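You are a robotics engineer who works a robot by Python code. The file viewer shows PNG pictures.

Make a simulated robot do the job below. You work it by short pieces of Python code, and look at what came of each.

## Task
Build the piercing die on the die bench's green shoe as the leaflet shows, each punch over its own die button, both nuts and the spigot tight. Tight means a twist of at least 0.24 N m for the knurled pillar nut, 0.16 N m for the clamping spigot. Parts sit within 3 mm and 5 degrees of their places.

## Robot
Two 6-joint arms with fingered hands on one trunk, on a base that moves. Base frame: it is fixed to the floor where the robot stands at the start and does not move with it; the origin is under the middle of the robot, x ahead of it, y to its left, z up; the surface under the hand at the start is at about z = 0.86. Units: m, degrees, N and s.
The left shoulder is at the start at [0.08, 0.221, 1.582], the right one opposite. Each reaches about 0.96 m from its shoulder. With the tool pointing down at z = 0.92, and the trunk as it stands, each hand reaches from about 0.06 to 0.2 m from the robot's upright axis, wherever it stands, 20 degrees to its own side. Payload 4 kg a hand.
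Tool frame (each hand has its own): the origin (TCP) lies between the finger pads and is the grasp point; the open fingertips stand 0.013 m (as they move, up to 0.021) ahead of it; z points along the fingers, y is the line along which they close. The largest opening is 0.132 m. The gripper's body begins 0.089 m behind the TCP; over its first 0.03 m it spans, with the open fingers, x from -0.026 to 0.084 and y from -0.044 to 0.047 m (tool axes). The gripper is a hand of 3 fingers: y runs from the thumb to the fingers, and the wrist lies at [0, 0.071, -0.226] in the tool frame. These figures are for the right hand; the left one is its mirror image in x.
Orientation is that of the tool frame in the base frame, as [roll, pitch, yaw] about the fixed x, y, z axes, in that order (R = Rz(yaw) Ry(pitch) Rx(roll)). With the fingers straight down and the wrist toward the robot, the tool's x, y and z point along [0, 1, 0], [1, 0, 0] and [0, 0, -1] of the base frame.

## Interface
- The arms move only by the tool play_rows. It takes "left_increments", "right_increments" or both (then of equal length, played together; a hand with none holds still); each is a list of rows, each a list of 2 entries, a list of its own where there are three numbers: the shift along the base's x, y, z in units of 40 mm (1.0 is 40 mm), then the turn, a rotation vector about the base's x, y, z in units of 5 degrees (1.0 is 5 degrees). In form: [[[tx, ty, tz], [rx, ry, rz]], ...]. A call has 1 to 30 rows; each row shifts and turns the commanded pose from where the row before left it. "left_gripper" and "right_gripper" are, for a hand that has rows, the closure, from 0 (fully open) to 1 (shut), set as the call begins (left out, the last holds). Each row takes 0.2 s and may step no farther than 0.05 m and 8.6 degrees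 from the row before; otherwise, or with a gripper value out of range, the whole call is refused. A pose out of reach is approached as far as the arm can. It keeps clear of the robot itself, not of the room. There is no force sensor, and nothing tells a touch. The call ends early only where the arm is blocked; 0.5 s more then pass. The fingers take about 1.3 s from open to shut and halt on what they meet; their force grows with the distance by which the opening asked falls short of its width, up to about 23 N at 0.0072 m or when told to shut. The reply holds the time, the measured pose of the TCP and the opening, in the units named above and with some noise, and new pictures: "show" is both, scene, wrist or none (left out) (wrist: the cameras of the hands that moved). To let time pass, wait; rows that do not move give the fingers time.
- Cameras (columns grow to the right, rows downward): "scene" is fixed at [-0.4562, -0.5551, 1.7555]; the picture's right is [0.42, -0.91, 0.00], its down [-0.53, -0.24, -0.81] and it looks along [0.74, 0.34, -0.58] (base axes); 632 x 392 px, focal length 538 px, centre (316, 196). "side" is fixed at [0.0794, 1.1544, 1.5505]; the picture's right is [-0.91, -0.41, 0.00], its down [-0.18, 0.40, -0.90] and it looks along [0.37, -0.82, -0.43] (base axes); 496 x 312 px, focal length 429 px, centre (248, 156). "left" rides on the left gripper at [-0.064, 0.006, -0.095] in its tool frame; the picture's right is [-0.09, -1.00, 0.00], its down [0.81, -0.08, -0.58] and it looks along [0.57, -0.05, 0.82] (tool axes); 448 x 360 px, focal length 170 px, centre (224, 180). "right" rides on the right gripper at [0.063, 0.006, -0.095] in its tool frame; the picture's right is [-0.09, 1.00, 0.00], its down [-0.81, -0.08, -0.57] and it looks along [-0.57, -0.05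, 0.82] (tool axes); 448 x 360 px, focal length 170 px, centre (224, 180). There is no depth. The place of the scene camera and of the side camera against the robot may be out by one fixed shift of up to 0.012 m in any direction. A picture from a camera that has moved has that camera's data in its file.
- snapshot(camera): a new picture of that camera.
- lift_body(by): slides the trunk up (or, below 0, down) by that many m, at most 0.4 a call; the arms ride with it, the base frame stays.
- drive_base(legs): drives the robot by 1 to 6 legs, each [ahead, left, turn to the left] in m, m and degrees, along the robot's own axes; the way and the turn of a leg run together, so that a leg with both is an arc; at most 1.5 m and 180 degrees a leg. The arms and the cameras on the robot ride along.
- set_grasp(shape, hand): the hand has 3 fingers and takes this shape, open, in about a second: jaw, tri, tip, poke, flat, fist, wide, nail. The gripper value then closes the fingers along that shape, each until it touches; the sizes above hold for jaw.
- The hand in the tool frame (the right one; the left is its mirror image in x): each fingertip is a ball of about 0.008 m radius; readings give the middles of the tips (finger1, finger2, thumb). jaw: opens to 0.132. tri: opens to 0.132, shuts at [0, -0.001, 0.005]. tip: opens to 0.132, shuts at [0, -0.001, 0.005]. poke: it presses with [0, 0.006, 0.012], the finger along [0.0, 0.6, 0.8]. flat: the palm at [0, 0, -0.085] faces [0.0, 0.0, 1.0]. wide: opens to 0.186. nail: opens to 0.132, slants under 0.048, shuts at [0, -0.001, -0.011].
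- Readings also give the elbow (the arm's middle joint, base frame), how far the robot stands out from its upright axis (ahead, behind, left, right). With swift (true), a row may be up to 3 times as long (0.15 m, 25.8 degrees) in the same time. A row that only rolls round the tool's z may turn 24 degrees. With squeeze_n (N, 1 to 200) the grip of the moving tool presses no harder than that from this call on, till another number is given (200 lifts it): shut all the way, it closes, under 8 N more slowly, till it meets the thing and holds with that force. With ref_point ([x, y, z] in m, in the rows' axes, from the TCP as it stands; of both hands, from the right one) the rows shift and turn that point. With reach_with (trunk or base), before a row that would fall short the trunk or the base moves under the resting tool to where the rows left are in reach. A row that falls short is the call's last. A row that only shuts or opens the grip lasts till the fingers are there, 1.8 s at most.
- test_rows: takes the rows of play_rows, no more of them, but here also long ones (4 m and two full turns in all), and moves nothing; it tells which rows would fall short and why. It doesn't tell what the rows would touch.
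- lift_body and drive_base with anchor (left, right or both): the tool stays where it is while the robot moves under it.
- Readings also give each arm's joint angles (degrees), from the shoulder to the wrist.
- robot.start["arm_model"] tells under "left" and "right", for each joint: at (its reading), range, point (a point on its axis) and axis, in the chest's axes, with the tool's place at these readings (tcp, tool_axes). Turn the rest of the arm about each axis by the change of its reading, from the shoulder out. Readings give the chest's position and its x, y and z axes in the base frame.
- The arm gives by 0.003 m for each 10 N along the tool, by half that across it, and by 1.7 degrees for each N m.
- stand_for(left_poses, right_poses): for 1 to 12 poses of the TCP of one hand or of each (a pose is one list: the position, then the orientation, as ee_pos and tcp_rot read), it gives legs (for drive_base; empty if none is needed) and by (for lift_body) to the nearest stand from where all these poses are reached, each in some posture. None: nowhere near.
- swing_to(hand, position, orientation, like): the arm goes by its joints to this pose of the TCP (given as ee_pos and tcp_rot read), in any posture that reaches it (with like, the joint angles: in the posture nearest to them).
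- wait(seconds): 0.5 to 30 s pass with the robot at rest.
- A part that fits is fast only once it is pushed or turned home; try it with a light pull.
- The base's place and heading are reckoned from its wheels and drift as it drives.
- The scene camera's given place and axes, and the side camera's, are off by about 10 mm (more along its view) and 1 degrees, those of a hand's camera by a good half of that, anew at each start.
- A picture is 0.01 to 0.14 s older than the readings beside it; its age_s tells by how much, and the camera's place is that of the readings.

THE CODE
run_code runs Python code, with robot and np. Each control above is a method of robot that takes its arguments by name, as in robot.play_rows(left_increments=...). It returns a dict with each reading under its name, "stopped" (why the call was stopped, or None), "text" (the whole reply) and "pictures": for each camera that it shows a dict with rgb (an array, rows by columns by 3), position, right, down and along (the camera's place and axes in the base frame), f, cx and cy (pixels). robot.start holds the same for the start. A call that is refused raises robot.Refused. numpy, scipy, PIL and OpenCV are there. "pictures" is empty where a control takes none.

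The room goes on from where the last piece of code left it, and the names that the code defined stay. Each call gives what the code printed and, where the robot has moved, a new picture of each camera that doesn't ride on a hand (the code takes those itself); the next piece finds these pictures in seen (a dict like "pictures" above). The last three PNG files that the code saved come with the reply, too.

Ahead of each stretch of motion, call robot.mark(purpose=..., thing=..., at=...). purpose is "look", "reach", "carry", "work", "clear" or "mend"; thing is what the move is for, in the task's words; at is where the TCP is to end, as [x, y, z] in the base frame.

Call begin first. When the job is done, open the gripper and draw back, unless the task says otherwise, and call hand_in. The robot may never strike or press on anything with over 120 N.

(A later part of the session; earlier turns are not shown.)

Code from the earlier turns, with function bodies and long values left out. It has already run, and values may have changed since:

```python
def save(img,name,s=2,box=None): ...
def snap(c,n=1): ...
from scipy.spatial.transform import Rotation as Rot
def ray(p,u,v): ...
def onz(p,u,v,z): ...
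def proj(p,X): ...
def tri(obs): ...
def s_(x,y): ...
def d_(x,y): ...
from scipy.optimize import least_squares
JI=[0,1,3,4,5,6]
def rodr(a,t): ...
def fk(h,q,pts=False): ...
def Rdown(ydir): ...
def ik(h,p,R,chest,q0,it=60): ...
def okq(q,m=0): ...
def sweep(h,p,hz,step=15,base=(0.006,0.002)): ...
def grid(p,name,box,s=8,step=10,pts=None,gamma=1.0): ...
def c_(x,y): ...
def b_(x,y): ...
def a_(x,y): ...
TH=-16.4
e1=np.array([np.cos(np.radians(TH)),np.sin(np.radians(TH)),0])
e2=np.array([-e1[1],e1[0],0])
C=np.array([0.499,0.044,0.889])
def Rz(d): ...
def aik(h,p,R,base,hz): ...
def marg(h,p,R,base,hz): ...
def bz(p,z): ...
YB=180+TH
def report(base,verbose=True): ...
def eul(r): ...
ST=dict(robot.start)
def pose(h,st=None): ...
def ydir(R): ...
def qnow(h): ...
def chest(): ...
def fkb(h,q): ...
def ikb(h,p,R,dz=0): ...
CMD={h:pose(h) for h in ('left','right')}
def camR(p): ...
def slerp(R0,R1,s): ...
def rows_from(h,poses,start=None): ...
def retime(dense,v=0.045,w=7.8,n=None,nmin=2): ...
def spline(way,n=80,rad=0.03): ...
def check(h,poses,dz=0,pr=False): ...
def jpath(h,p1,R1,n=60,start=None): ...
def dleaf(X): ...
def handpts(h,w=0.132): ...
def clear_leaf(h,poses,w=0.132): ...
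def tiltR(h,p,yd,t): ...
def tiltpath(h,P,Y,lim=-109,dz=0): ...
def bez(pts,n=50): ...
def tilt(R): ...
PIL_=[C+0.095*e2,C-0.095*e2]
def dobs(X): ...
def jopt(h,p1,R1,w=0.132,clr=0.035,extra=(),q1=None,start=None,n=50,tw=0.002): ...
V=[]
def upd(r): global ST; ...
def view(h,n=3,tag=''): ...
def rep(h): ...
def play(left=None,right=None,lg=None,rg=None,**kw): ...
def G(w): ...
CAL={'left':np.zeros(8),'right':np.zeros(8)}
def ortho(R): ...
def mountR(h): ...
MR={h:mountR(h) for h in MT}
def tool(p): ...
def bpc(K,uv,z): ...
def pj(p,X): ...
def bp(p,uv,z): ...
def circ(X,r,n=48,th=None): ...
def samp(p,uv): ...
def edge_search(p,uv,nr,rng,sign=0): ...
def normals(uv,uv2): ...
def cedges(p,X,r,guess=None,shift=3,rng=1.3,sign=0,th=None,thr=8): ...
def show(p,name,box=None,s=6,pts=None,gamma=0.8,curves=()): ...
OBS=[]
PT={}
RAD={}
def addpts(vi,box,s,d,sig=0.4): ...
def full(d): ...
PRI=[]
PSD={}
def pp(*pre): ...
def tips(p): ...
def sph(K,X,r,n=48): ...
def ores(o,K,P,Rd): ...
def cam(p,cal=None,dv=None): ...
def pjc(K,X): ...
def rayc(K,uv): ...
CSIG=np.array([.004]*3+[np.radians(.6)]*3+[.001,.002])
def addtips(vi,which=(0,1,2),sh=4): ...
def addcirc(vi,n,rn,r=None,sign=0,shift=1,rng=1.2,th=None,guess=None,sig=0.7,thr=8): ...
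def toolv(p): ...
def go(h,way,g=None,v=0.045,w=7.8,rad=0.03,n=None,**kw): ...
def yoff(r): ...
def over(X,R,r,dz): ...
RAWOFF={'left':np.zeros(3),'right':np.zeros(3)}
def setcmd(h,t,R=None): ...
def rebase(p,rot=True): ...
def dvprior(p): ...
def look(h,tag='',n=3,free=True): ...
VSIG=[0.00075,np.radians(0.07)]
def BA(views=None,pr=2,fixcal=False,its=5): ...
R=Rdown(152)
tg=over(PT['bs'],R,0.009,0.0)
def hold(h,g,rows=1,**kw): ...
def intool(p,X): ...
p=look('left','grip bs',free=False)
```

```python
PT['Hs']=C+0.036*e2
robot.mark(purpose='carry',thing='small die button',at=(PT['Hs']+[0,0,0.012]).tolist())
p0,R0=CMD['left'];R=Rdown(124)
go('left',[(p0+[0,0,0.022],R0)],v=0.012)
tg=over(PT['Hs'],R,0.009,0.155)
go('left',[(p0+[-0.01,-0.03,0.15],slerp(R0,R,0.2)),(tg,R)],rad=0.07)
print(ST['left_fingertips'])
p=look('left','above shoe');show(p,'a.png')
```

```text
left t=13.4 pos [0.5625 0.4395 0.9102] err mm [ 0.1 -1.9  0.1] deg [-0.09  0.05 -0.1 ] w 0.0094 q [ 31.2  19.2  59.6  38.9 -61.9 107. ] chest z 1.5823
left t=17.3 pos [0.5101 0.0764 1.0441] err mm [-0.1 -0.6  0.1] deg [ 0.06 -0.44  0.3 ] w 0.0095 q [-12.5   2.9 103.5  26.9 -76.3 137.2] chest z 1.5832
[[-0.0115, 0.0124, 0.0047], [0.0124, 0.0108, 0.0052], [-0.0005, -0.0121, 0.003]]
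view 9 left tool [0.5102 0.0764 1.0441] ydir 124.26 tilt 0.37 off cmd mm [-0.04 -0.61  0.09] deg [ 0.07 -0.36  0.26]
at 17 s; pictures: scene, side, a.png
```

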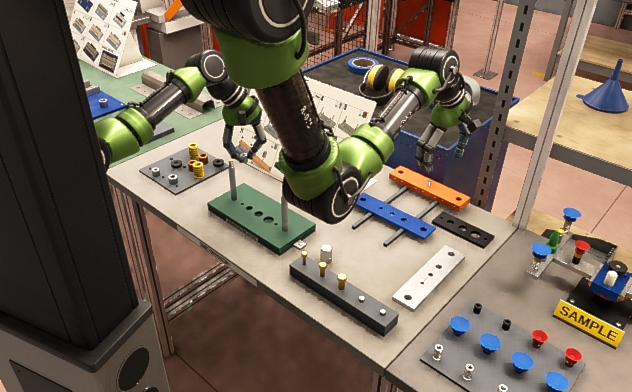

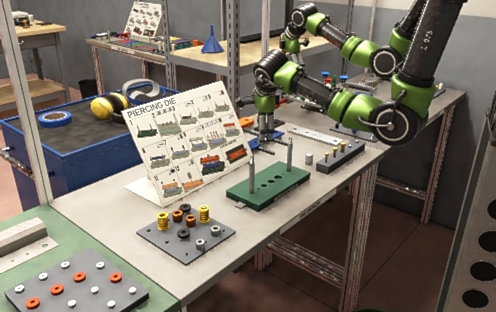

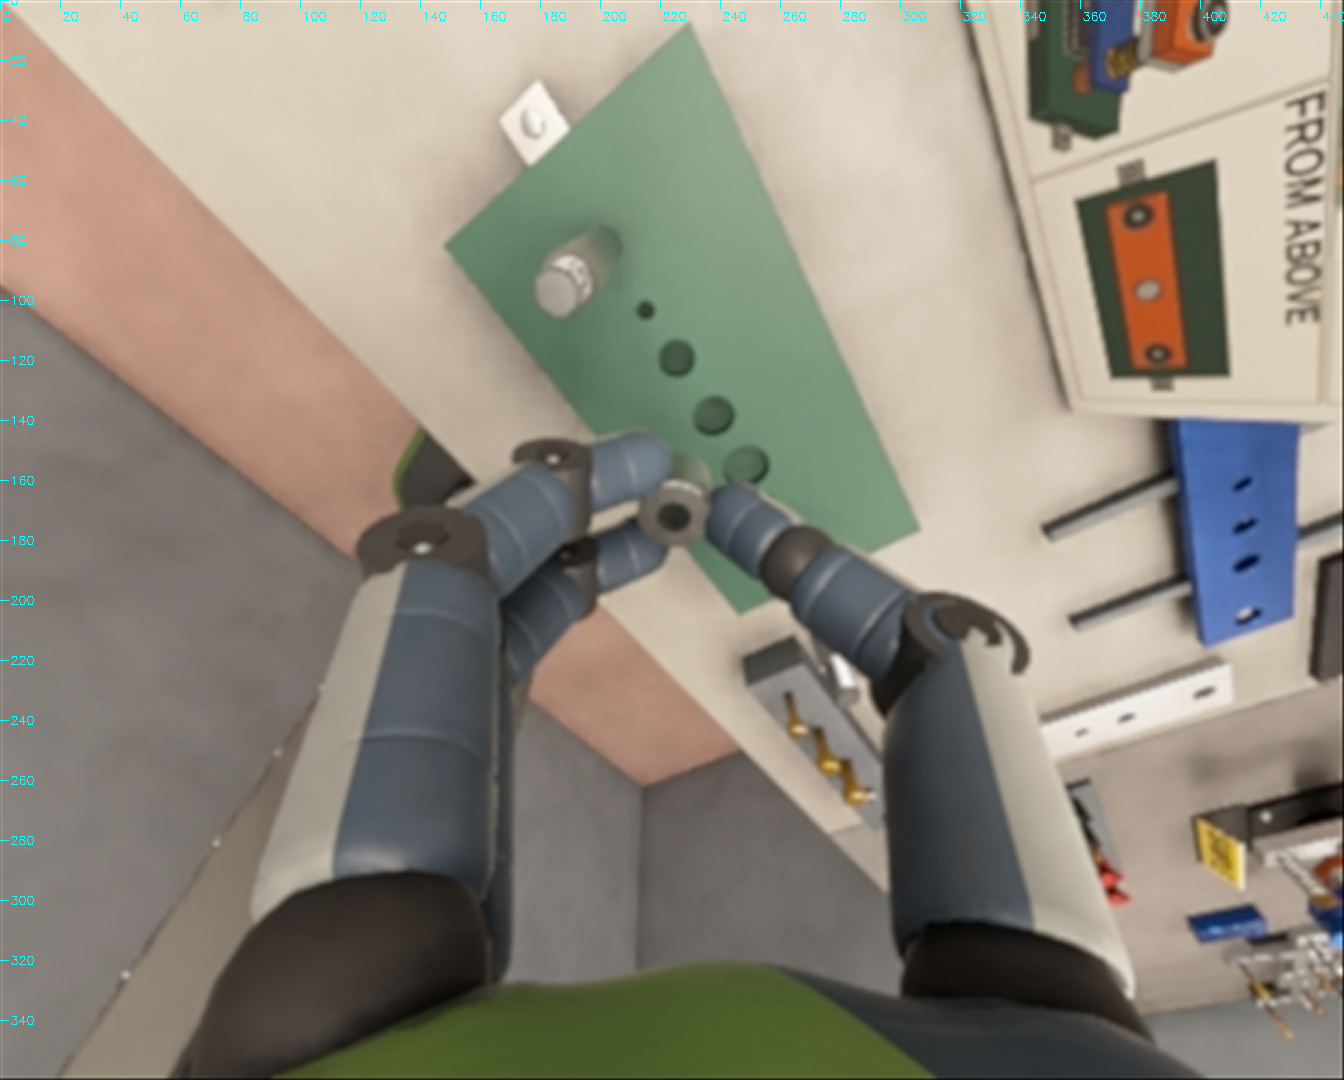

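```python
def tcirc(p,c,r,ax=(0,0,1),n=48):
    t,R=toolv(p);ax=np.array(ax,float);ax/=np.linalg.norm(ax);a=np.cross([0,1,0],ax);a/=np.linalg.norm(a);b=np.cross(ax,a)
    th=np.linspace(0,2*np.pi,n,endpoint=False)[:,None]
    return pj(p,t+(np.array(c)+r*(np.cos(th)*a+np.sin(th)*b))@R.T)
c=intool(V[7],PT['bs'])
show(p,'a.png',(190,130,270,200),14,curves=[tcirc(p,c,0.009),tcirc(p,c+[0,0,0.018],0.009)],gamma=0.6)
show(p,'b.png',(140,0,320,215),6)
grid(seen['scene'],'c.png',(210,110,290,210),10,gamma=0.7)
```

```text
at 17 s; pictures: a.png, b.png, c.png
```

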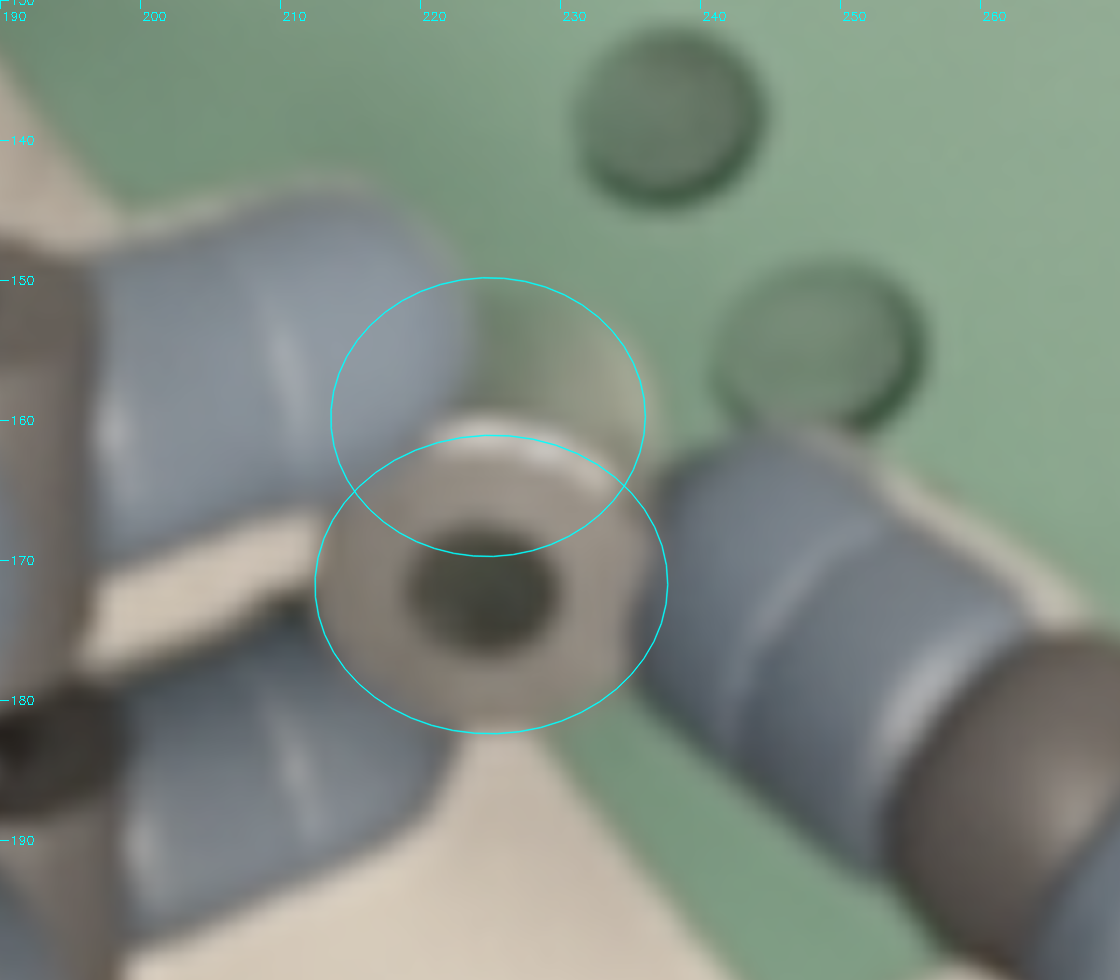

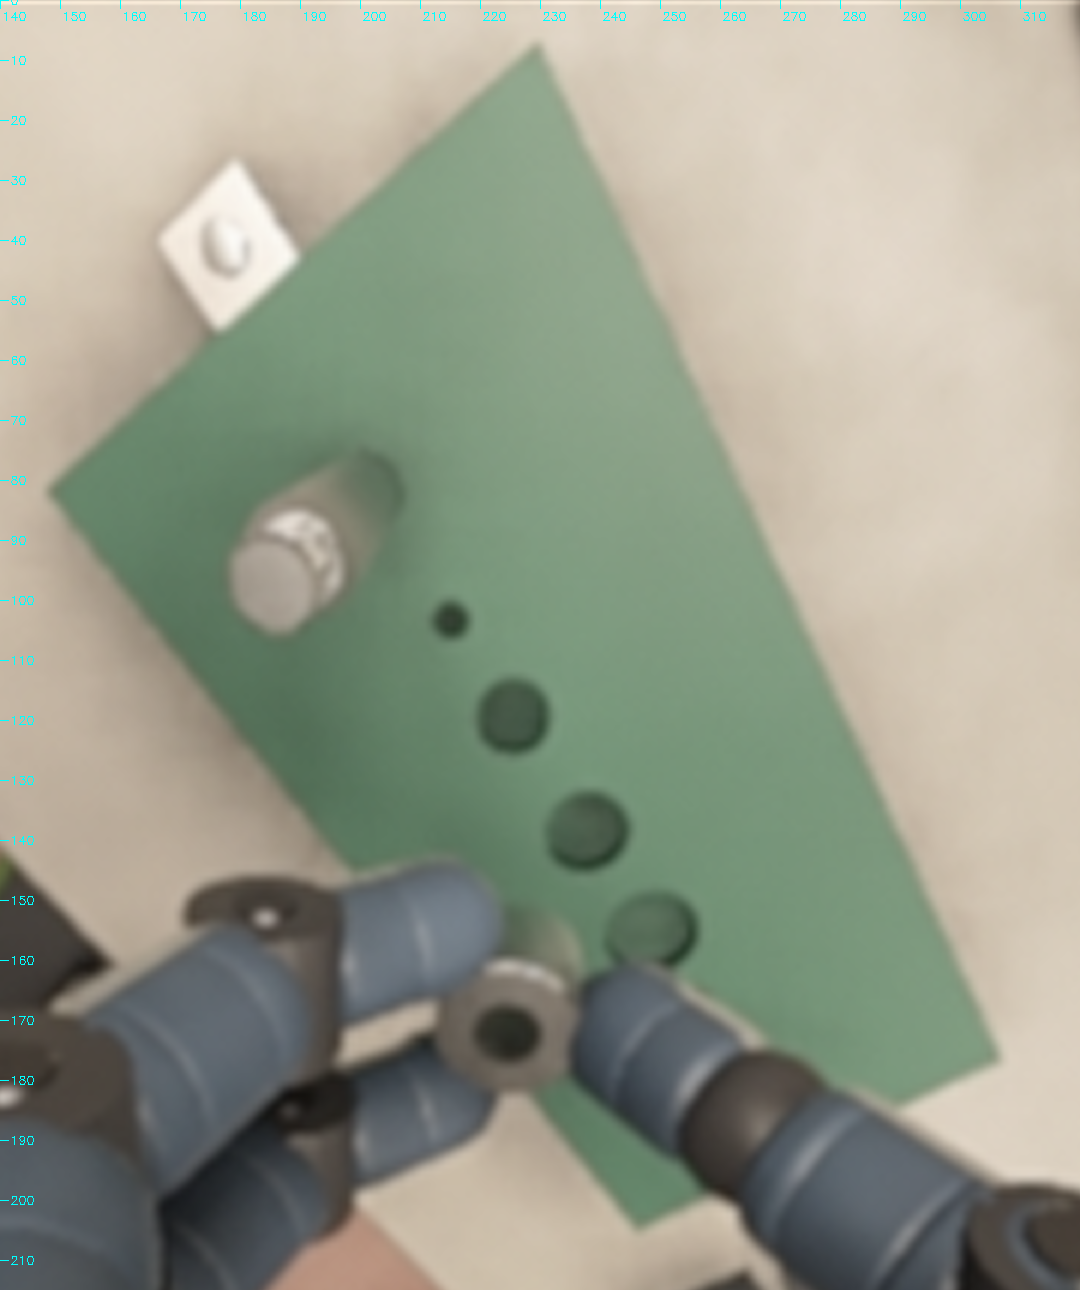

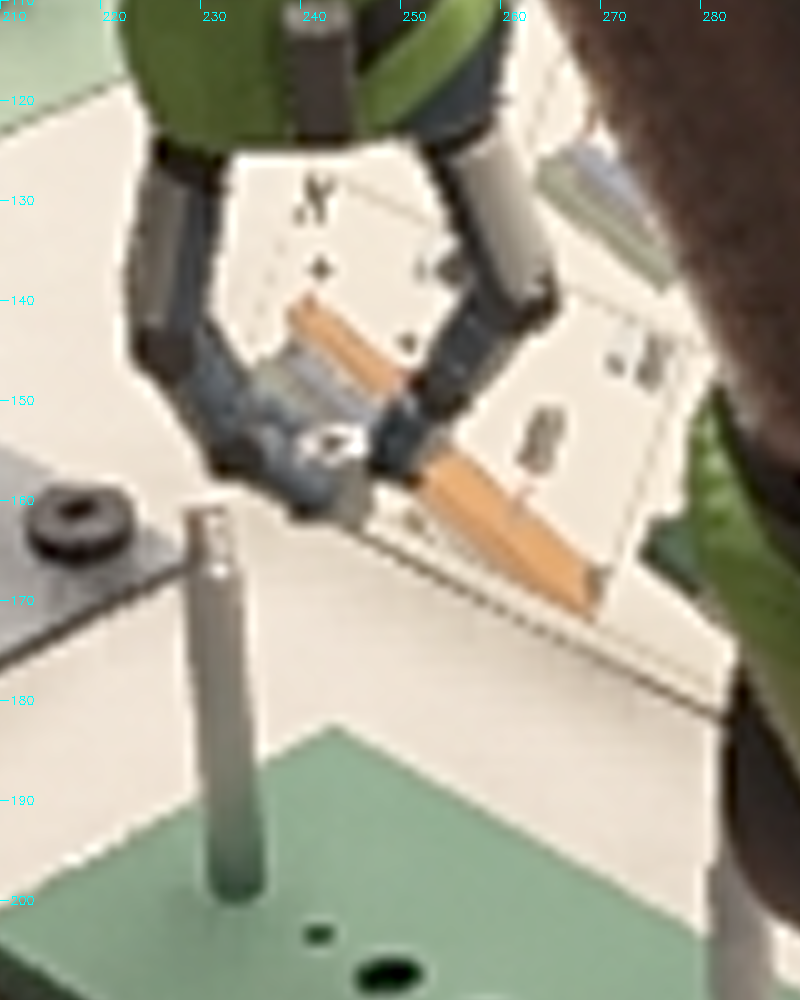

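```python
for n,(a,b) in dict(Hs=(0,.036),Hm=(0,0),Hl=(0,-.036),DL=(0,.063),DR=(0,-.063),shFL=(.065,.135),shNL=(-.065,.135),shFR=(.065,-.135),shNR=(-.065,-.135)).items():PT[n]=C+a*e1+b*e2
PT['PL']=C+0.095*e2+[0,0,0.12];PT['PR']=C-0.095*e2+[0,0,0.12]
addpts(9,(140,0),6,dict(shFL=(539,42),shNL=(47,491),shFR=(1002,1058),shNR=(638,1229),DL=(451,620),Hs=(514,716),Hm=(587,831),Hl=(652,932),PL=(271,586)),0.5)
addpts(1,(40,0),6,dict(Hs=(355,85),Hm=(385,267),Hl=(408,423),DR=(426,529),shFR=(672,799),PR=(160,758)),0.5)
addpts(4,(200,60),5,dict(shNL=(196,818),shNR=(230,1080),shFR=(426,1068)),0.8)
addpts(6,(0,0),3,dict(shNL=(711,852)),0.8)
addpts(3,(0,0),2.5,full(dict(shFR=(505,90),shFL=(861,97))),1.0)
PRI.append((['Hs','Hm','Hl','DL','DR','shFL','shNL','shFR','shNR'],lambda s,m,l,a,b,c1,c2,c3,c4:np.r_[(s+l-2*m),(a+b-2*m),(c1+c4-2*m)/2,(c2+c3-2*m)/2,[x[2]-m[2] for x in(s,a,c1,c2)],np.cross(s-l,a-b)[2]/0.126,np.cross(c1-c3,a-b)[2]/0.27,(c1-c2)@(a-b)/0.126]/0.0001))
PRI.append((['PL','PR','Hm','DL','DR'],lambda a,b,m,d,e:np.r_[(a+b-2*m)[:2],a[2]-b[2],np.cross(a-b,d-e)[2]/0.126]/0.0001))
BA(pr=0)
E=[]
for n,r in dict(Hs=.010,Hm=.012,Hl=.014,DL=.0045).items():
    E.append(addcirc(9,n,'r',r,sign=1,rng=1.5,th=None))
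E1=[addcirc(1,n,'r',r,sign=1,rng=1.5) for n,r in dict(Hs=.010,Hm=.012,Hl=.014,DR=.0045).items()]
BA(pr=10);pp('H','D','P','sh')
u=PT['PL']-PT['PR'];print(np.linalg.norm(u),np.degrees(np.arctan2(u[1],u[0]))-90)
print('pillar in tool',intool(V[9],PT['PL']))
show(V[9],'a.png',(160,60,280,180),9,np.concatenate(E),curves=[pj(V[9],circ(PT['PL'],0.005)),pj(V[9],circ(PT['PL']-[0,0,0.02],0.007)),pj(V[9],circ(bz(PT['PL'],PT['Hm'][2]),0.007))])
show(V[1],'b.png',(50,0,160,140),8,np.concatenate(E1),curves=[pj(V[1],circ(PT['PR'],0.005)),pj(V[1],circ(PT['PR']-[0,0,0.02],0.007)),pj(V[1],circ(bz(PT['PR'],PT['Hm'][2]),0.007))])
```

```text
left dt(tool) mm [-2.51  3.7  -6.91] +- [0.28 0.47 0.69] rot [0.15 0.17 0.01] f,k [-0.0001 -0.0001]
right dt(tool) mm [ 0.36  0.94 -5.45] +- [0.28 0.54 0.71] rot [ 0.02 -0.37 -0.32] f,k [0.0001 0.0009]
 v 0 left rms 0.17 dv [-0.83 -0.69  0.33] [ 0.03  0.02 -0.04] true-raw [1.84 0.02 0.5 ]
 v 1 right rms 0.13 dv [ 0.13  0.11 -1.36] [ 0.01 -0.02 -0.02] true-raw [0.91 0.09 0.33]
 v 2 left rms 0.23 dv [0.02 1.   0.86] [-0.07 -0.02 -0.04] true-raw [ 0.32 -0.89  1.9 ]
 v 3 right rms 0.47 dv [ 0.18 -0.25 -0.31] [-0.05 -0.    0.03] true-raw [-3.82 -1.35  2.43]
 v 4 left rms 0.35 dv [0.59 1.58 1.24] [-0.03 -0.07 -0.01] true-raw [ 0.21 -0.99  2.29]
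 v 5 right rms 0.50 dv [-1.16  0.15  0.22] [0.01 0.07 0.12] true-raw [-4.44 -2.07  2.49]
 v 6 left rms 0.40 dv [-1.2  -0.06  0.99] [ 0.05 -0.04 -0.1 ] true-raw [-0.35 -0.26  2.54]
 v 7 left rms 0.33 dv [-0.35 -0.35 -0.84] [-0.    0.04 -0.  ] true-raw [-0.69 -1.3   3.07]
 v 8 left rms 0.00 dv [-0.03 -0.11 -0.33] [0.03 0.01 0.01] true-raw [-0.23 -1.08  3.42]
 v 9 left rms 0.57 dv [-0.02 -0.02 -0.13] [-0.01 -0.05  0.06] true-raw [-0.45 -1.06  2.44]
DL       [0.514  0.0982 0.8832] +- [0.7 0.6 1.2] bench [0.4654 0.2394] {'DL:r': np.float64(8.0)}
DR       [ 0.4775 -0.0228  0.8832] +- [0.8 0.8 1.2] bench [0.4645 0.1129] {'DR:r': np.float64(8.2)}
Hl       [0.4853 0.0031 0.8832] +- [0.7 0.7 1.2] bench [0.4647 0.14  ] {'Hl:r': np.float64(26.7)}
Hm       [0.4958 0.0377 0.8832] +- [0.7 0.6 1.2] bench [0.4649 0.1762] {'Hm:r': np.float64(22.5)}
Hs       [0.5062 0.0723 0.8833] +- [0.7 0.6 1.2] bench [0.4652 0.2123] {'Hs:r': np.float64(18.6)}
PL       [0.5232 0.1288 1.0023] +- [0.7 0.7 1.3] bench [0.4656 0.2712] {}
PR       [ 0.4683 -0.0533  1.0023] +- [0.8 0.9 1.3] bench [0.4643 0.0811] {}
shFL     [0.6012 0.1477 0.8833] +- [0.8 0.9 1.2] bench [0.535  0.3114] {}
shFR     [ 0.5228 -0.1121  0.8832] +- [0.9 1.  1.3] bench [0.5332 0.04  ] {}
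shNL     [0.4687 0.1876 0.8833] +- [1.1 0.9 1.2] bench [0.3967 0.3123] {}
shNR     [ 0.3904 -0.0722  0.8832] +- [1.2 1.1 1.3] bench [0.3949 0.0409] {}
0.19016271132394422 -16.775388289056366
pillar in tool [-0.0402  0.036   0.0419]
at 17 s; pictures: a.png, b.png
```

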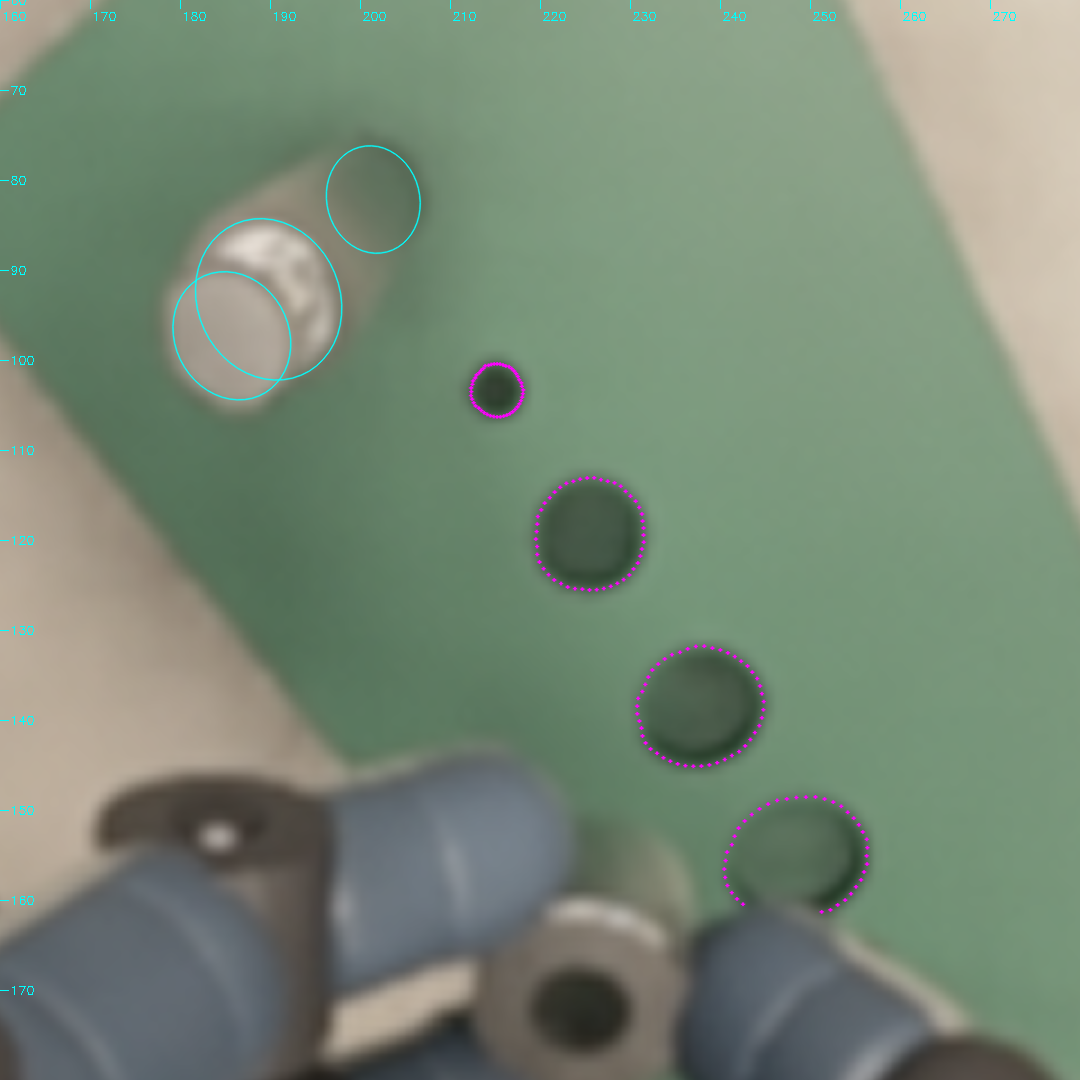

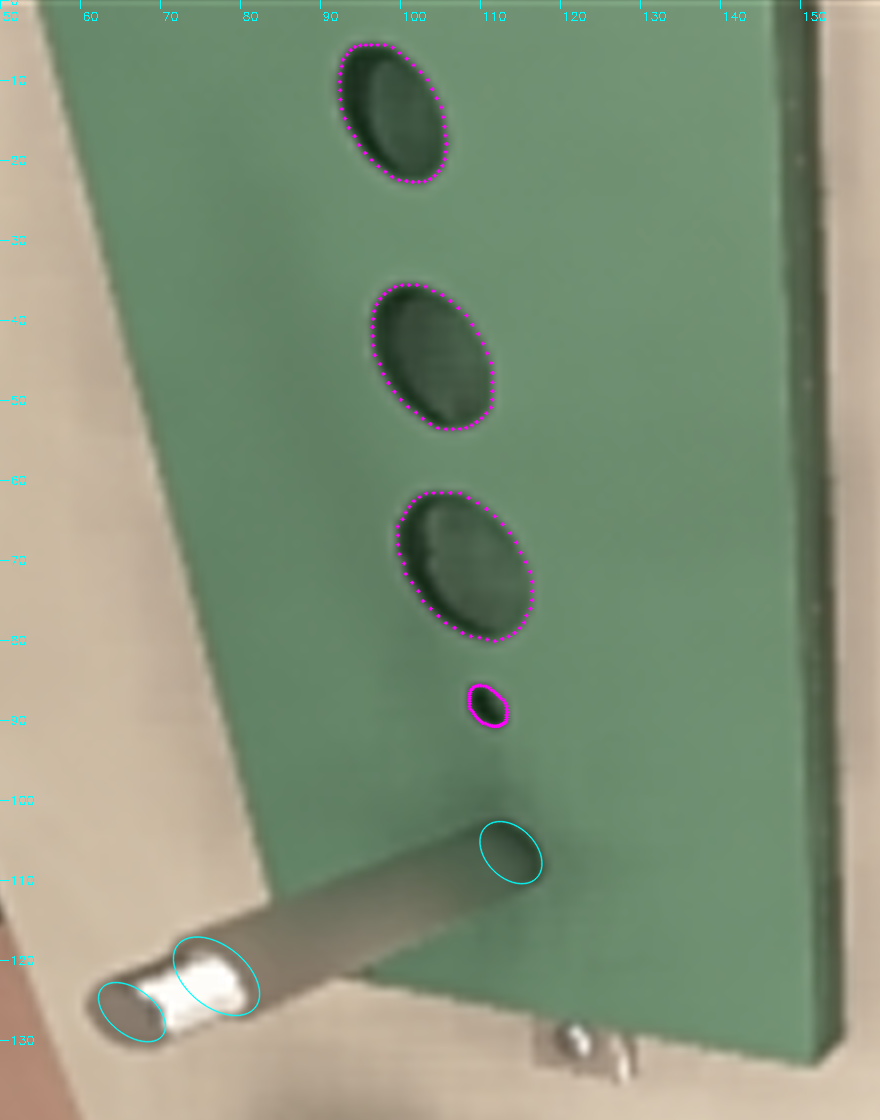

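```python
def setshoe():
    global C,e1,e2,TH,YB,PIL_
    u=PT['PL']-PT['PR'];u[2]=0;e2=u/np.linalg.norm(u);e1=np.array([e2[1],-e2[0],0]);TH=np.degrees(np.arctan2(e1[1],e1[0]));YB=180+TH;C=PT['Hm'].copy();PIL_=[PT['PL'],PT['PR']]
setshoe()
print([(o['n'],np.round(o['res'],1)) for o in OBS if o['v']==9 and o['kind']=='pt' and 'res' in o])
rebase(V[9])
R=Rdown(124);tipB=np.array([-0.001,0.0012,0.019])
tg=PT['Hs']+[0,0,0.02]-R@tipB
go('left',[(bz(tg,1.025),R),(tg,R)],v=0.03,rad=0.01)
print(ST['left_fingertips'])
p=look('left','over Hs');show(p,'a.png');show(p,'b.png',(185,110,275,200),13,curves=[pj(p,circ(PT['Hs'],0.0095)),pj(p,circ(PT['DL'],0.004)),tcirc(p,tipB,0.009)],gamma=0.6)
```

```text
[('shFL', array([-2.1,  0.5])), ('shNL', array([-4.9,  3.7])), ('shFR', array([-0.3,  0.7])), ('shNR', array([-3.3,  2.2])), ('DL', array([ 0.2, -0.3])), ('Hs', array([ 0.2, -0.2])), ('Hm', array([ 0.4, -0.5])), ('Hl', array([ 0.4, -0.6])), ('PL', array([ 0.6, -0.3]))]
left t=19.0 pos [0.5067 0.0702 0.9214] err mm [ 0.7 -0.6 -0.9] deg [-0.03  0.22 -0.3 ] w 0.0089 q [-13.1   3.   83.2  31.1 -58.8 127. ] chest z 1.5832
[[-0.0115, 0.0124, 0.0047], [0.0124, 0.0108, 0.0052], [-0.0001, -0.0123, 0.0036]]
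view 10 left tool [0.5068 0.0703 0.922 ] ydir 123.75 tilt 0.22 off cmd mm [ 0.79 -0.47 -0.3 ] deg [-0.04  0.22 -0.25]
at 19 s; pictures: scene, side, a.png, b.png
```

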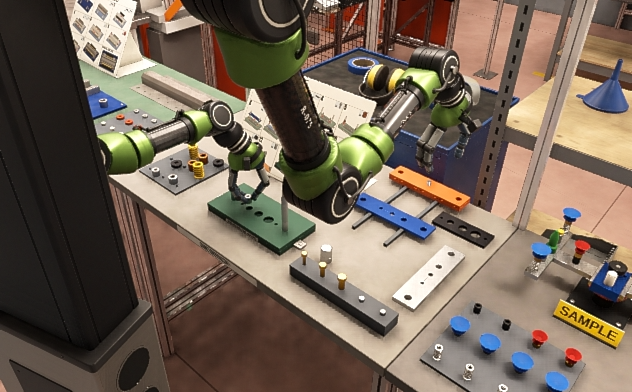

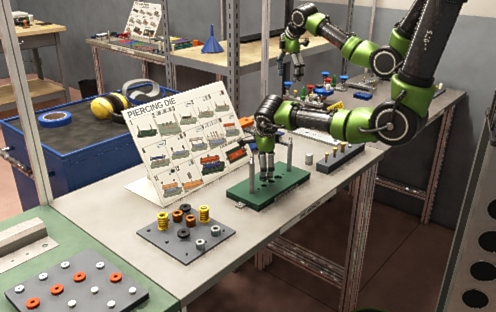

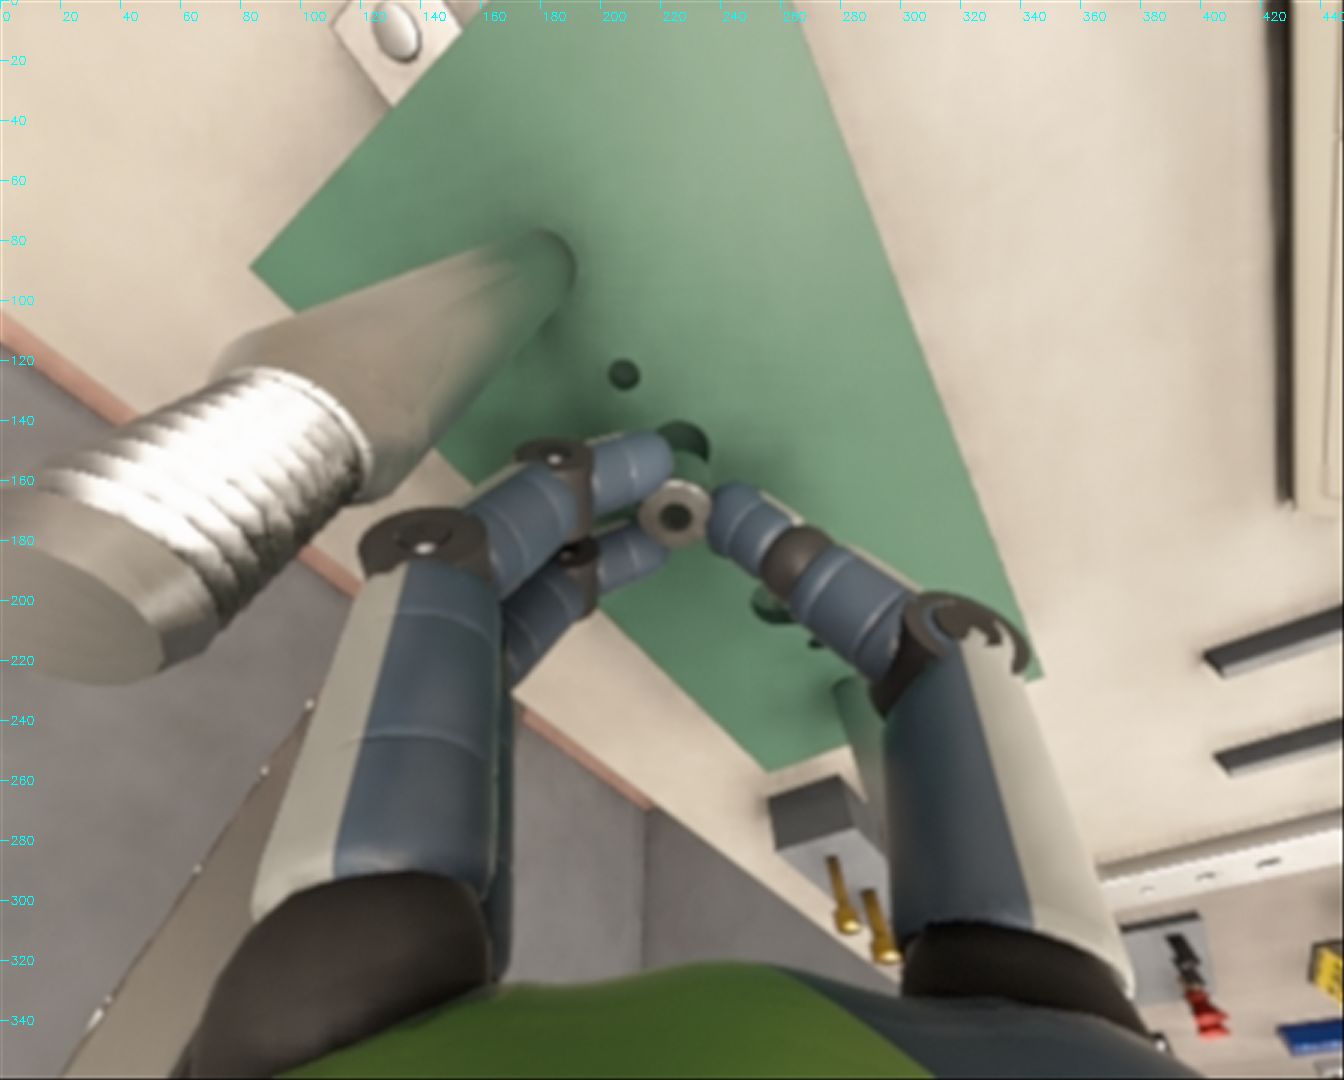

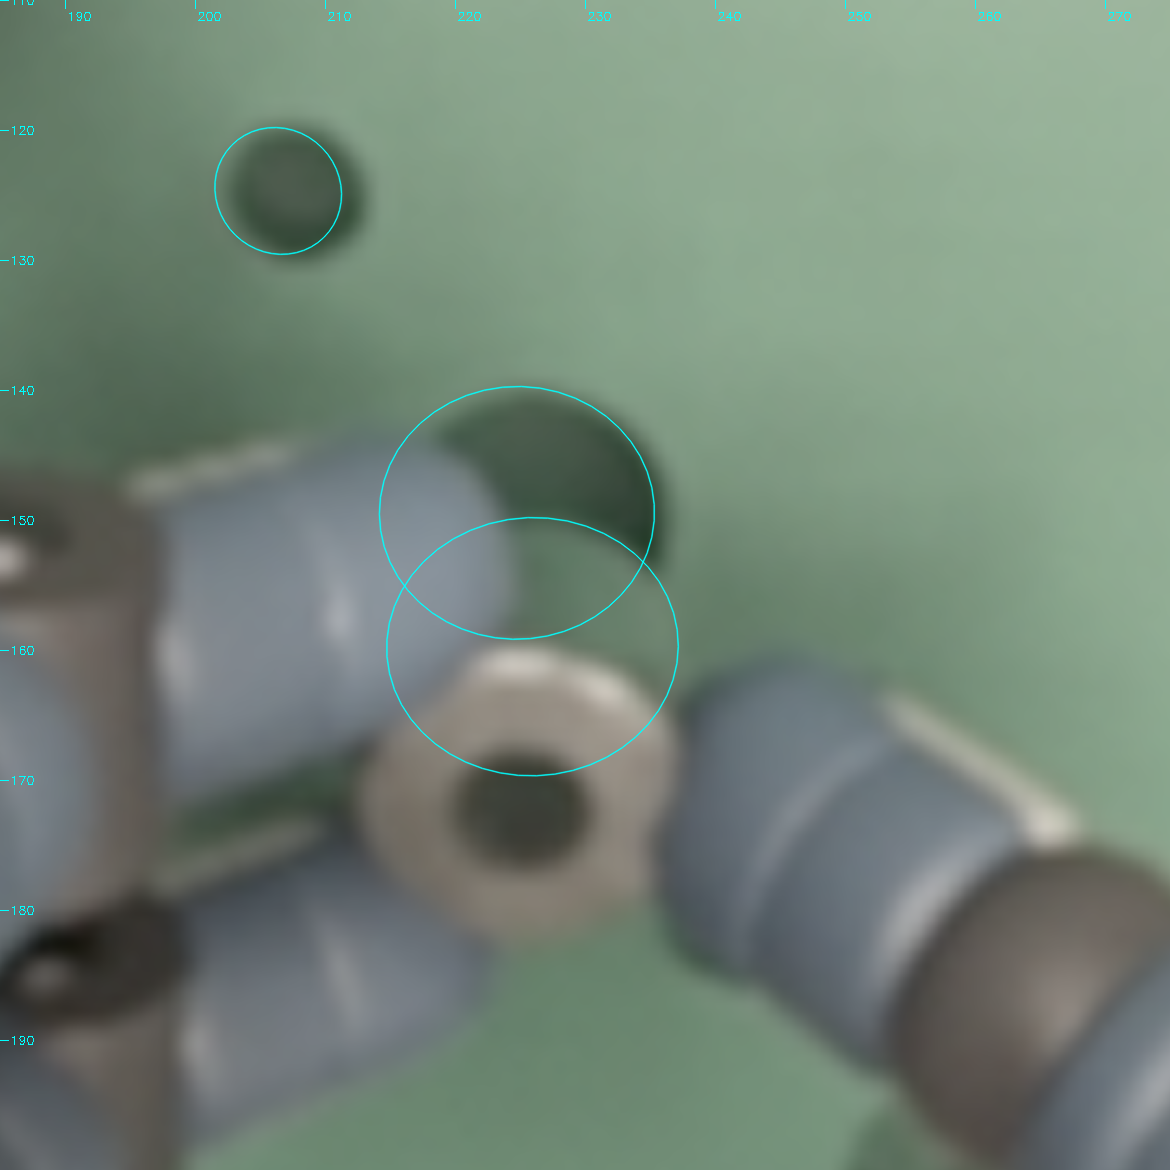

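```python
PRI[:]=[x for x in PRI if 'shFL' not in x[0]]
PRI.append((['Hs','Hm','Hl','DL','DR','shFL','shNL','shFR','shNR'],lambda s,m,l,a,b,c1,c2,c3,c4:np.r_[(s+l-2*m),(a+b-2*m),(c1+c4-c2-c3)/2,[x[2]-m[2] for x in(s,a,c1,c2,c3)],np.cross(s-l,a-b)[2]/0.126,np.cross(c1-c3,a-b)[2]/0.27,(c1-c2)@(a-b)/0.126]/0.0001))
def arc(p,X,r,fn,n=72):
    th=np.linspace(0,2*np.pi,n,endpoint=False);uv=pj(p,circ(X,r,th=th));return th[fn(uv[:,0],uv[:,1])]
addpts(10,(0,0),3,dict(shNL=(248,267),shNR=(767,773),shFR=(1045,677)),0.6)
addcirc(10,'DL','r',sign=1,shift=2.5,rng=1.5)
e=addcirc(10,'Hs','r',sign=1,shift=0,rng=2,th=arc(p,PT['Hs'],0.0095,lambda u,v:(u>218.5)&(v<151)))
BA(pr=4);setshoe();pp('H','D','P','sh');print(TH,[(o['v'],o['n'],np.round(o['res'],1)) for o in OBS if o['n'].startswith('sh')])
print('pocket in tool',intool(p,PT['Hs']),'straight below',intool(p,bz(PT['Hs'],PT['Hs'][2]+0.02)))
show(p,'b.png',(195,110,255,190),15,e,curves=[pj(p,circ(PT['Hs'],0.0095)),pj(p,circ(PT['DL'],0.004)),tcirc(p,tipB,0.009),tcirc(p,[-0.001,0.0021,0.001],0.009),tcirc(p,[-0.001,0.0021,0.001],0.0036)],gamma=0.6)
```

```text
left dt(tool) mm [-2.49  3.93 -6.62] +- [0.26 0.45 0.68] rot [ 0.1   0.28 -0.08] f,k [-0.     -0.0005]
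right dt(tool) mm [ 0.28  0.94 -5.31] +- [0.28 0.54 0.7 ] rot [ 0.01 -0.37 -0.34] f,k [0.0001 0.001 ]
 v 7 left rms 0.33 dv [-0.28 -0.5  -0.83] [-0.01  0.04 -0.  ] true-raw [-0.62 -1.46  3.08]
 v 8 left rms 0.00 dv [-0.03 -0.11 -0.33] [0.03 0.01 0.01] true-raw [-0.23 -1.08  3.42]
 v 9 left rms 0.16 dv [ 0.22 -0.25 -0.23] [-0.02 -0.05  0.04] true-raw [-0.24 -1.31  2.36]
 v 10 left rms 0.13 dv [-0.68  0.42 -0.51] [ 0.03  0.   -0.03] true-raw [-0.17 -1.06  2.17]
DL       [0.5142 0.0977 0.8837] +- [0.5 0.5 1.1] bench [0.4641 0.2421] {'DL:r': np.float64(8.4)}
DR       [ 0.4778 -0.023   0.8837] +- [0.6 0.7 1.1] bench [0.464 0.116] {'DR:r': np.float64(8.2)}
Hl       [0.4855 0.0028 0.8837] +- [0.6 0.6 1.1] bench [0.464 0.143] {'Hl:r': np.float64(26.7)}
Hm       [0.496  0.0374 0.8837] +- [0.5 0.5 1.1] bench [0.464 0.179] {'Hm:r': np.float64(22.5)}
Hs       [0.5064 0.0719 0.8837] +- [0.5 0.5 1.1] bench [0.464  0.2151] {'Hs:r': np.float64(18.5)}
PL       [0.5234 0.1283 1.0025] +- [0.5 0.6 1.2] bench [0.464  0.2741] {}
PR       [ 0.4685 -0.0536  1.0025] +- [0.7 0.8 1.2] bench [0.464 0.084] {}
shFL     [0.602  0.1465 0.8837] +- [0.6 0.6 1.1] bench [0.534  0.3141] {}
shFR     [ 0.5242 -0.1112  0.8837] +- [0.7 1.1 1.1] bench [0.534  0.0449] {}
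shNL     [0.4778 0.1839 0.8837] +- [0.6 0.7 1.1] bench [0.4044 0.3141] {}
shNR     [ 0.4001 -0.0738  0.8837] +- [1.  1.  1.1] bench [0.4043 0.0449] {}
-16.788259058445067 [(9, 'shFL', array([-0.3,  0.1])), (9, 'shNL', array([-0.2, -0.1])), (9, 'shFR', array([ 0.1, -0. ])), (9, 'shNR', array([-0.3,  0.1])), (1, 'shFR', array([-0. ,  0.2])), (4, 'shNL', array([0. , 0.3])), (4, 'shNR', array([-0.1,  0.8])), (4, 'shFR', array([-0.1,  0.6])), (6, 'shNL', array([-0.1,  0.4])), (3, 'shFR', array([ 2.5, -1. ])), (3, 'shFL', array([-1. ,  0.4])), (10, 'shNL', array([ 0.2, -0.2])), (10, 'shNR', array([ 0.1, -0. ])), (10, 'shFR', array([ 0.3, -0.4]))]
pocket in tool [-0.0008  0.0008  0.0382] straight below [-0.0008  0.0009  0.0182]
at 19 s; pictures: b.png
```

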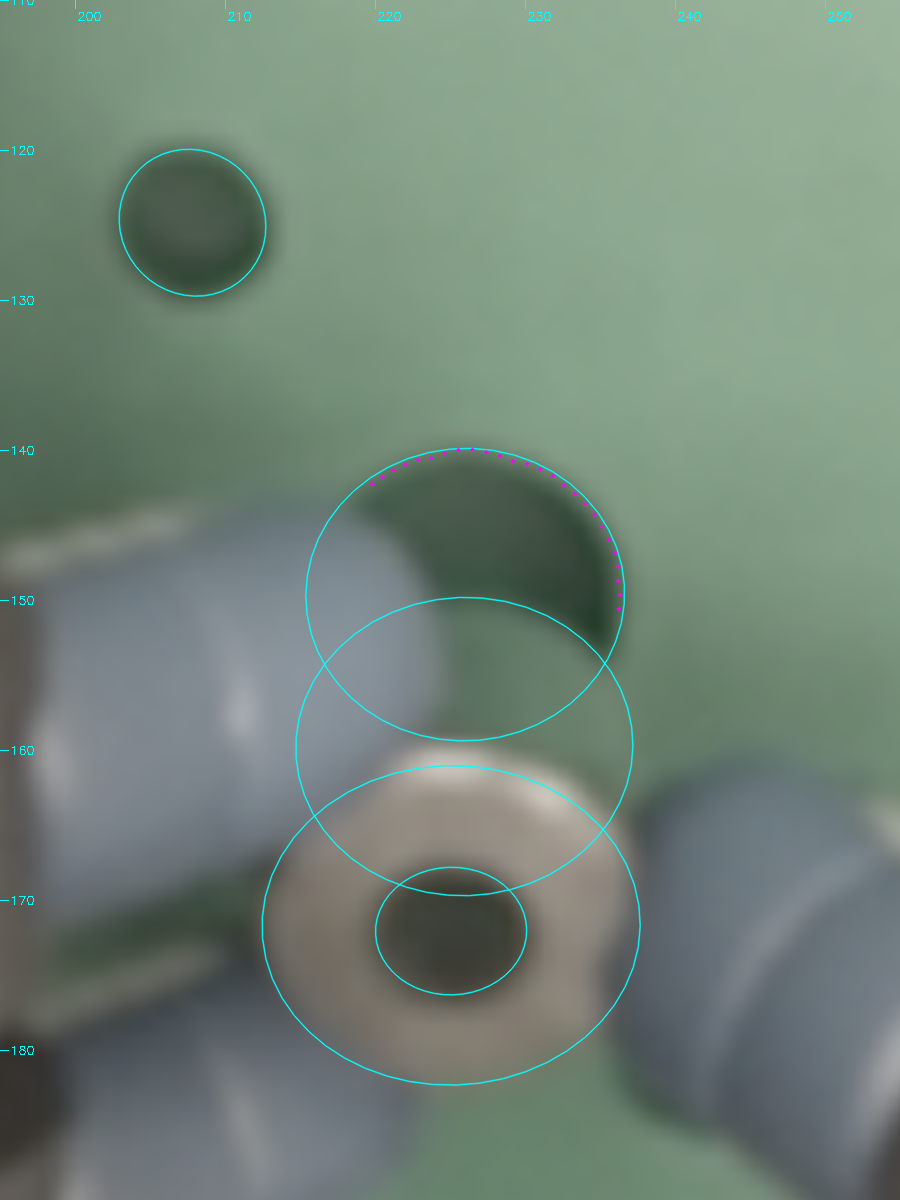

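```python
rebase(V[10],rot=False);R=CMD['left'][1];Rt=toolv(V[10])[1]
tg=PT['Hs']-Rt@tipB
go('left',[(tg+[0,0,0.006],R),(tg-[0,0,0.004],R)],v=0.006,rad=0.003)
print(ST['left_fingertips'])
p=look('left','in Hs',free=False)
addcirc(p['i'],'DL','r',sign=1,shift=2.5,rng=1.5)
show(p,'a.png',(185,115,275,200),13,curves=[pj(p,circ(PT['Hs'],0.0095)),pj(p,circ(PT['DL'],0.004)),tcirc(p,[-0.001,0.0021,0.001],0.0036)],gamma=0.6)
```

```text
left t=20.5 pos [0.5058 0.0704 0.8991] err mm [-0.5  0.   0.4] deg [-0.11  0.17 -0.3 ] w 0.0089 q [-13.3   3.7  78.4  32.4 -55.2 124.6] chest z 1.5832
[[-0.0115, 0.0124, 0.0047], [0.0124, 0.0108, 0.0052], [-0.0001, -0.0123, 0.0036]]
view 11 left tool [0.5061 0.0703 0.8988] ydir 123.75 tilt 0.18 off cmd mm [-0.24 -0.05  0.02] deg [-0.1   0.15 -0.25]
at 21 s; pictures: scene, side, a.png
```

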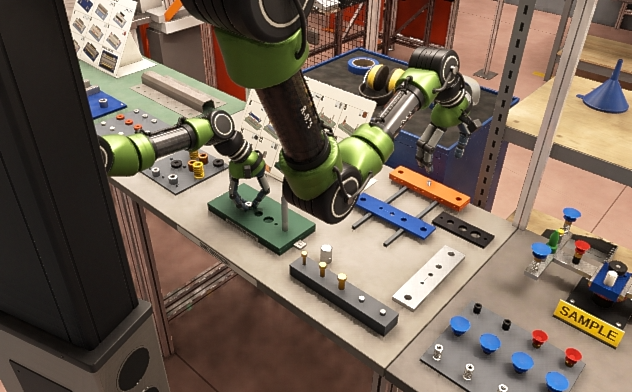

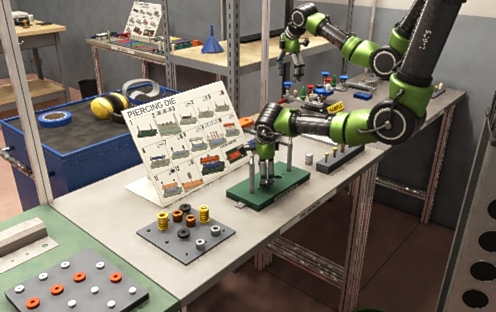

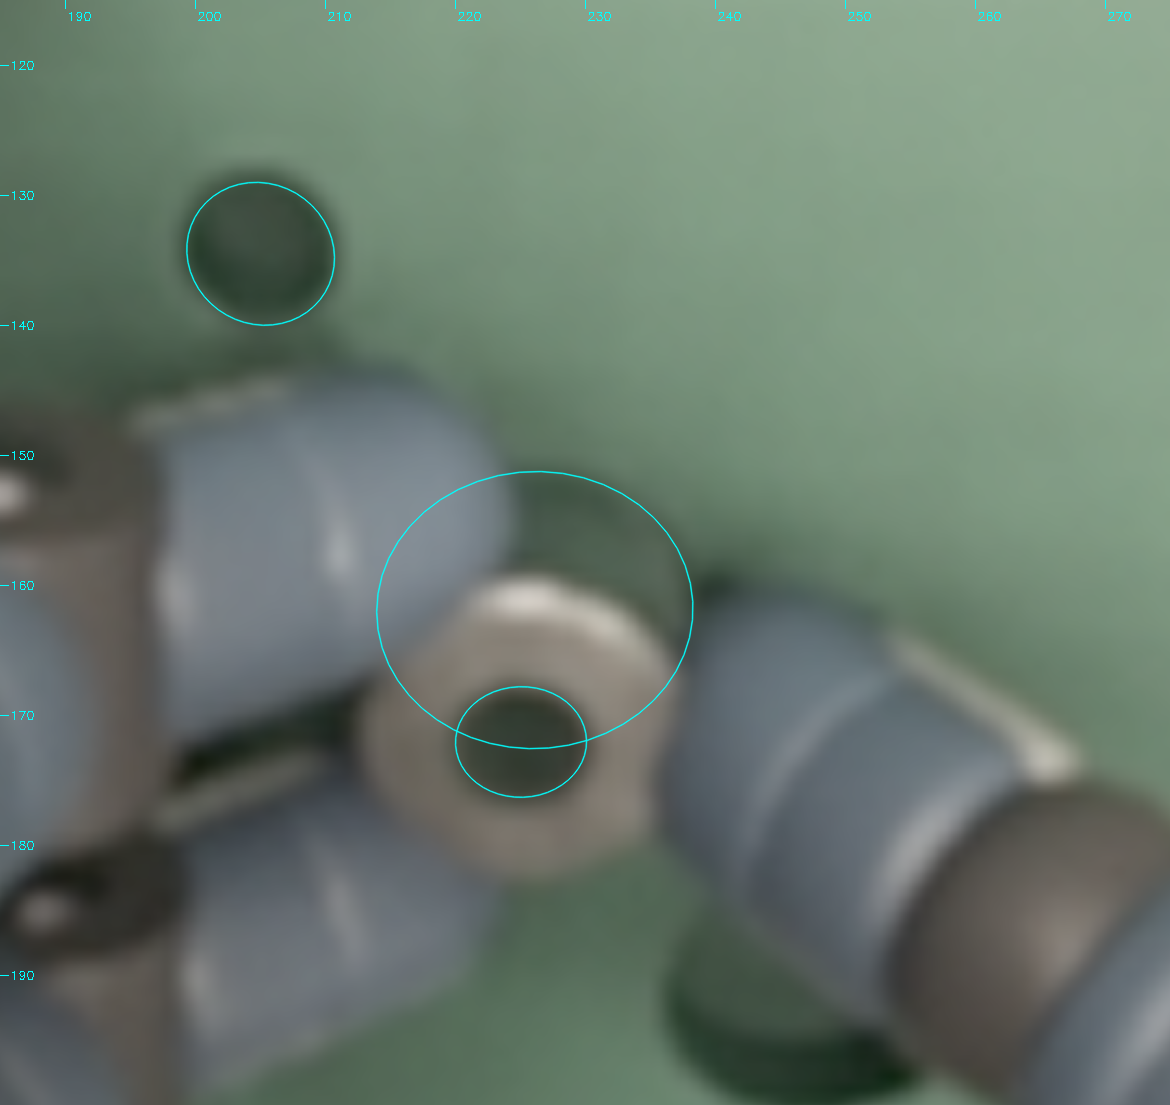

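```python
p0,R=CMD['left']
go('left',[(p0-[0,0,0.0015],R)],v=0.006,n=1)
robot.mark(purpose='clear',thing='small die button',at=(p0+[0,0,0.13]).tolist())
hold('left',G(0.034))
p=look('left','released bs',free=False)
def fitcirc(p,X,r,sign,rng=1.5,shift=2,th=None,z=None,xy=None):
    """fit centre on plane z (or height at fixed xy) from edges"""
    e,nr=cedges(p,X,r,None,shift,rng,sign,th);K=cam(p)
    def mk(x): return (np.r_[xy,x[0]],x[1]) if xy is not None else (np.r_[x[:2],X[2] if z is None else z],x[2])
    def f(x):
        Xc,rr=mk(x);B=bpc(K,e,Xc[2])-Xc;B*=rr/np.linalg.norm(B,axis=1,keepdims=True);return np.sum((pjc(K,Xc+B)-e)*nr,1)
    s=least_squares(f,[X[2],r] if xy is not None else [X[0],X[1],r],loss='soft_l1',f_scale=0.3,x_scale=1e-3)
    Xc,rr=mk(s.x);return Xc,rr,np.sqrt(np.mean(s.fun**2)),e
X,r,rms,e=fitcirc(p,PT['Hs']+[0,0,0.012],0.0036,1,xy=PT['Hs'][:2]);print(X-PT['Hs'],r,rms)
X2,r,rms,e=fitcirc(p,PT['Hs']+[0,0,0.012],0.0036,1);print(intool(p,X2)-intool(p,PT['Hs']),r,rms)
show(p,'a.png',(175,115,285,210),11,e,curves=[pj(p,circ(PT['Hs'],0.0095)),pj(p,circ(PT['DL'],0.004)),pj(p,circ(X,0.009))],gamma=0.6)
```

```text
left t=21.0 pos [0.5058 0.0704 0.8987] err mm [-0.5  0.   1.5] deg [-0.11  0.17 -0.3 ] w 0.0092 q [-13.3   3.7  78.3  32.4 -55.1 124.5] chest z 1.5833
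left t=22.6 pos [0.5063 0.0714 0.8976] err mm [0.  1.  0.4] deg [-0.03  0.22 -0.3 ] w 0.0329 q [-13.3   3.8  78.   32.4 -55.1 124.5] chest z 1.5831
view 12 left tool [0.5061 0.071  0.8975] ydir 123.73 tilt 0.21 off cmd mm [-0.24  0.67  0.21] deg [-0.01  0.21 -0.27]
[0.     0.     0.0086] 0.00388186746594389 0.38656232874521984
[-0.0021 -0.0001 -0.012 ] 0.0037570125242411727 0.08362260709231237
at 23 s; pictures: scene, side, a.png
```

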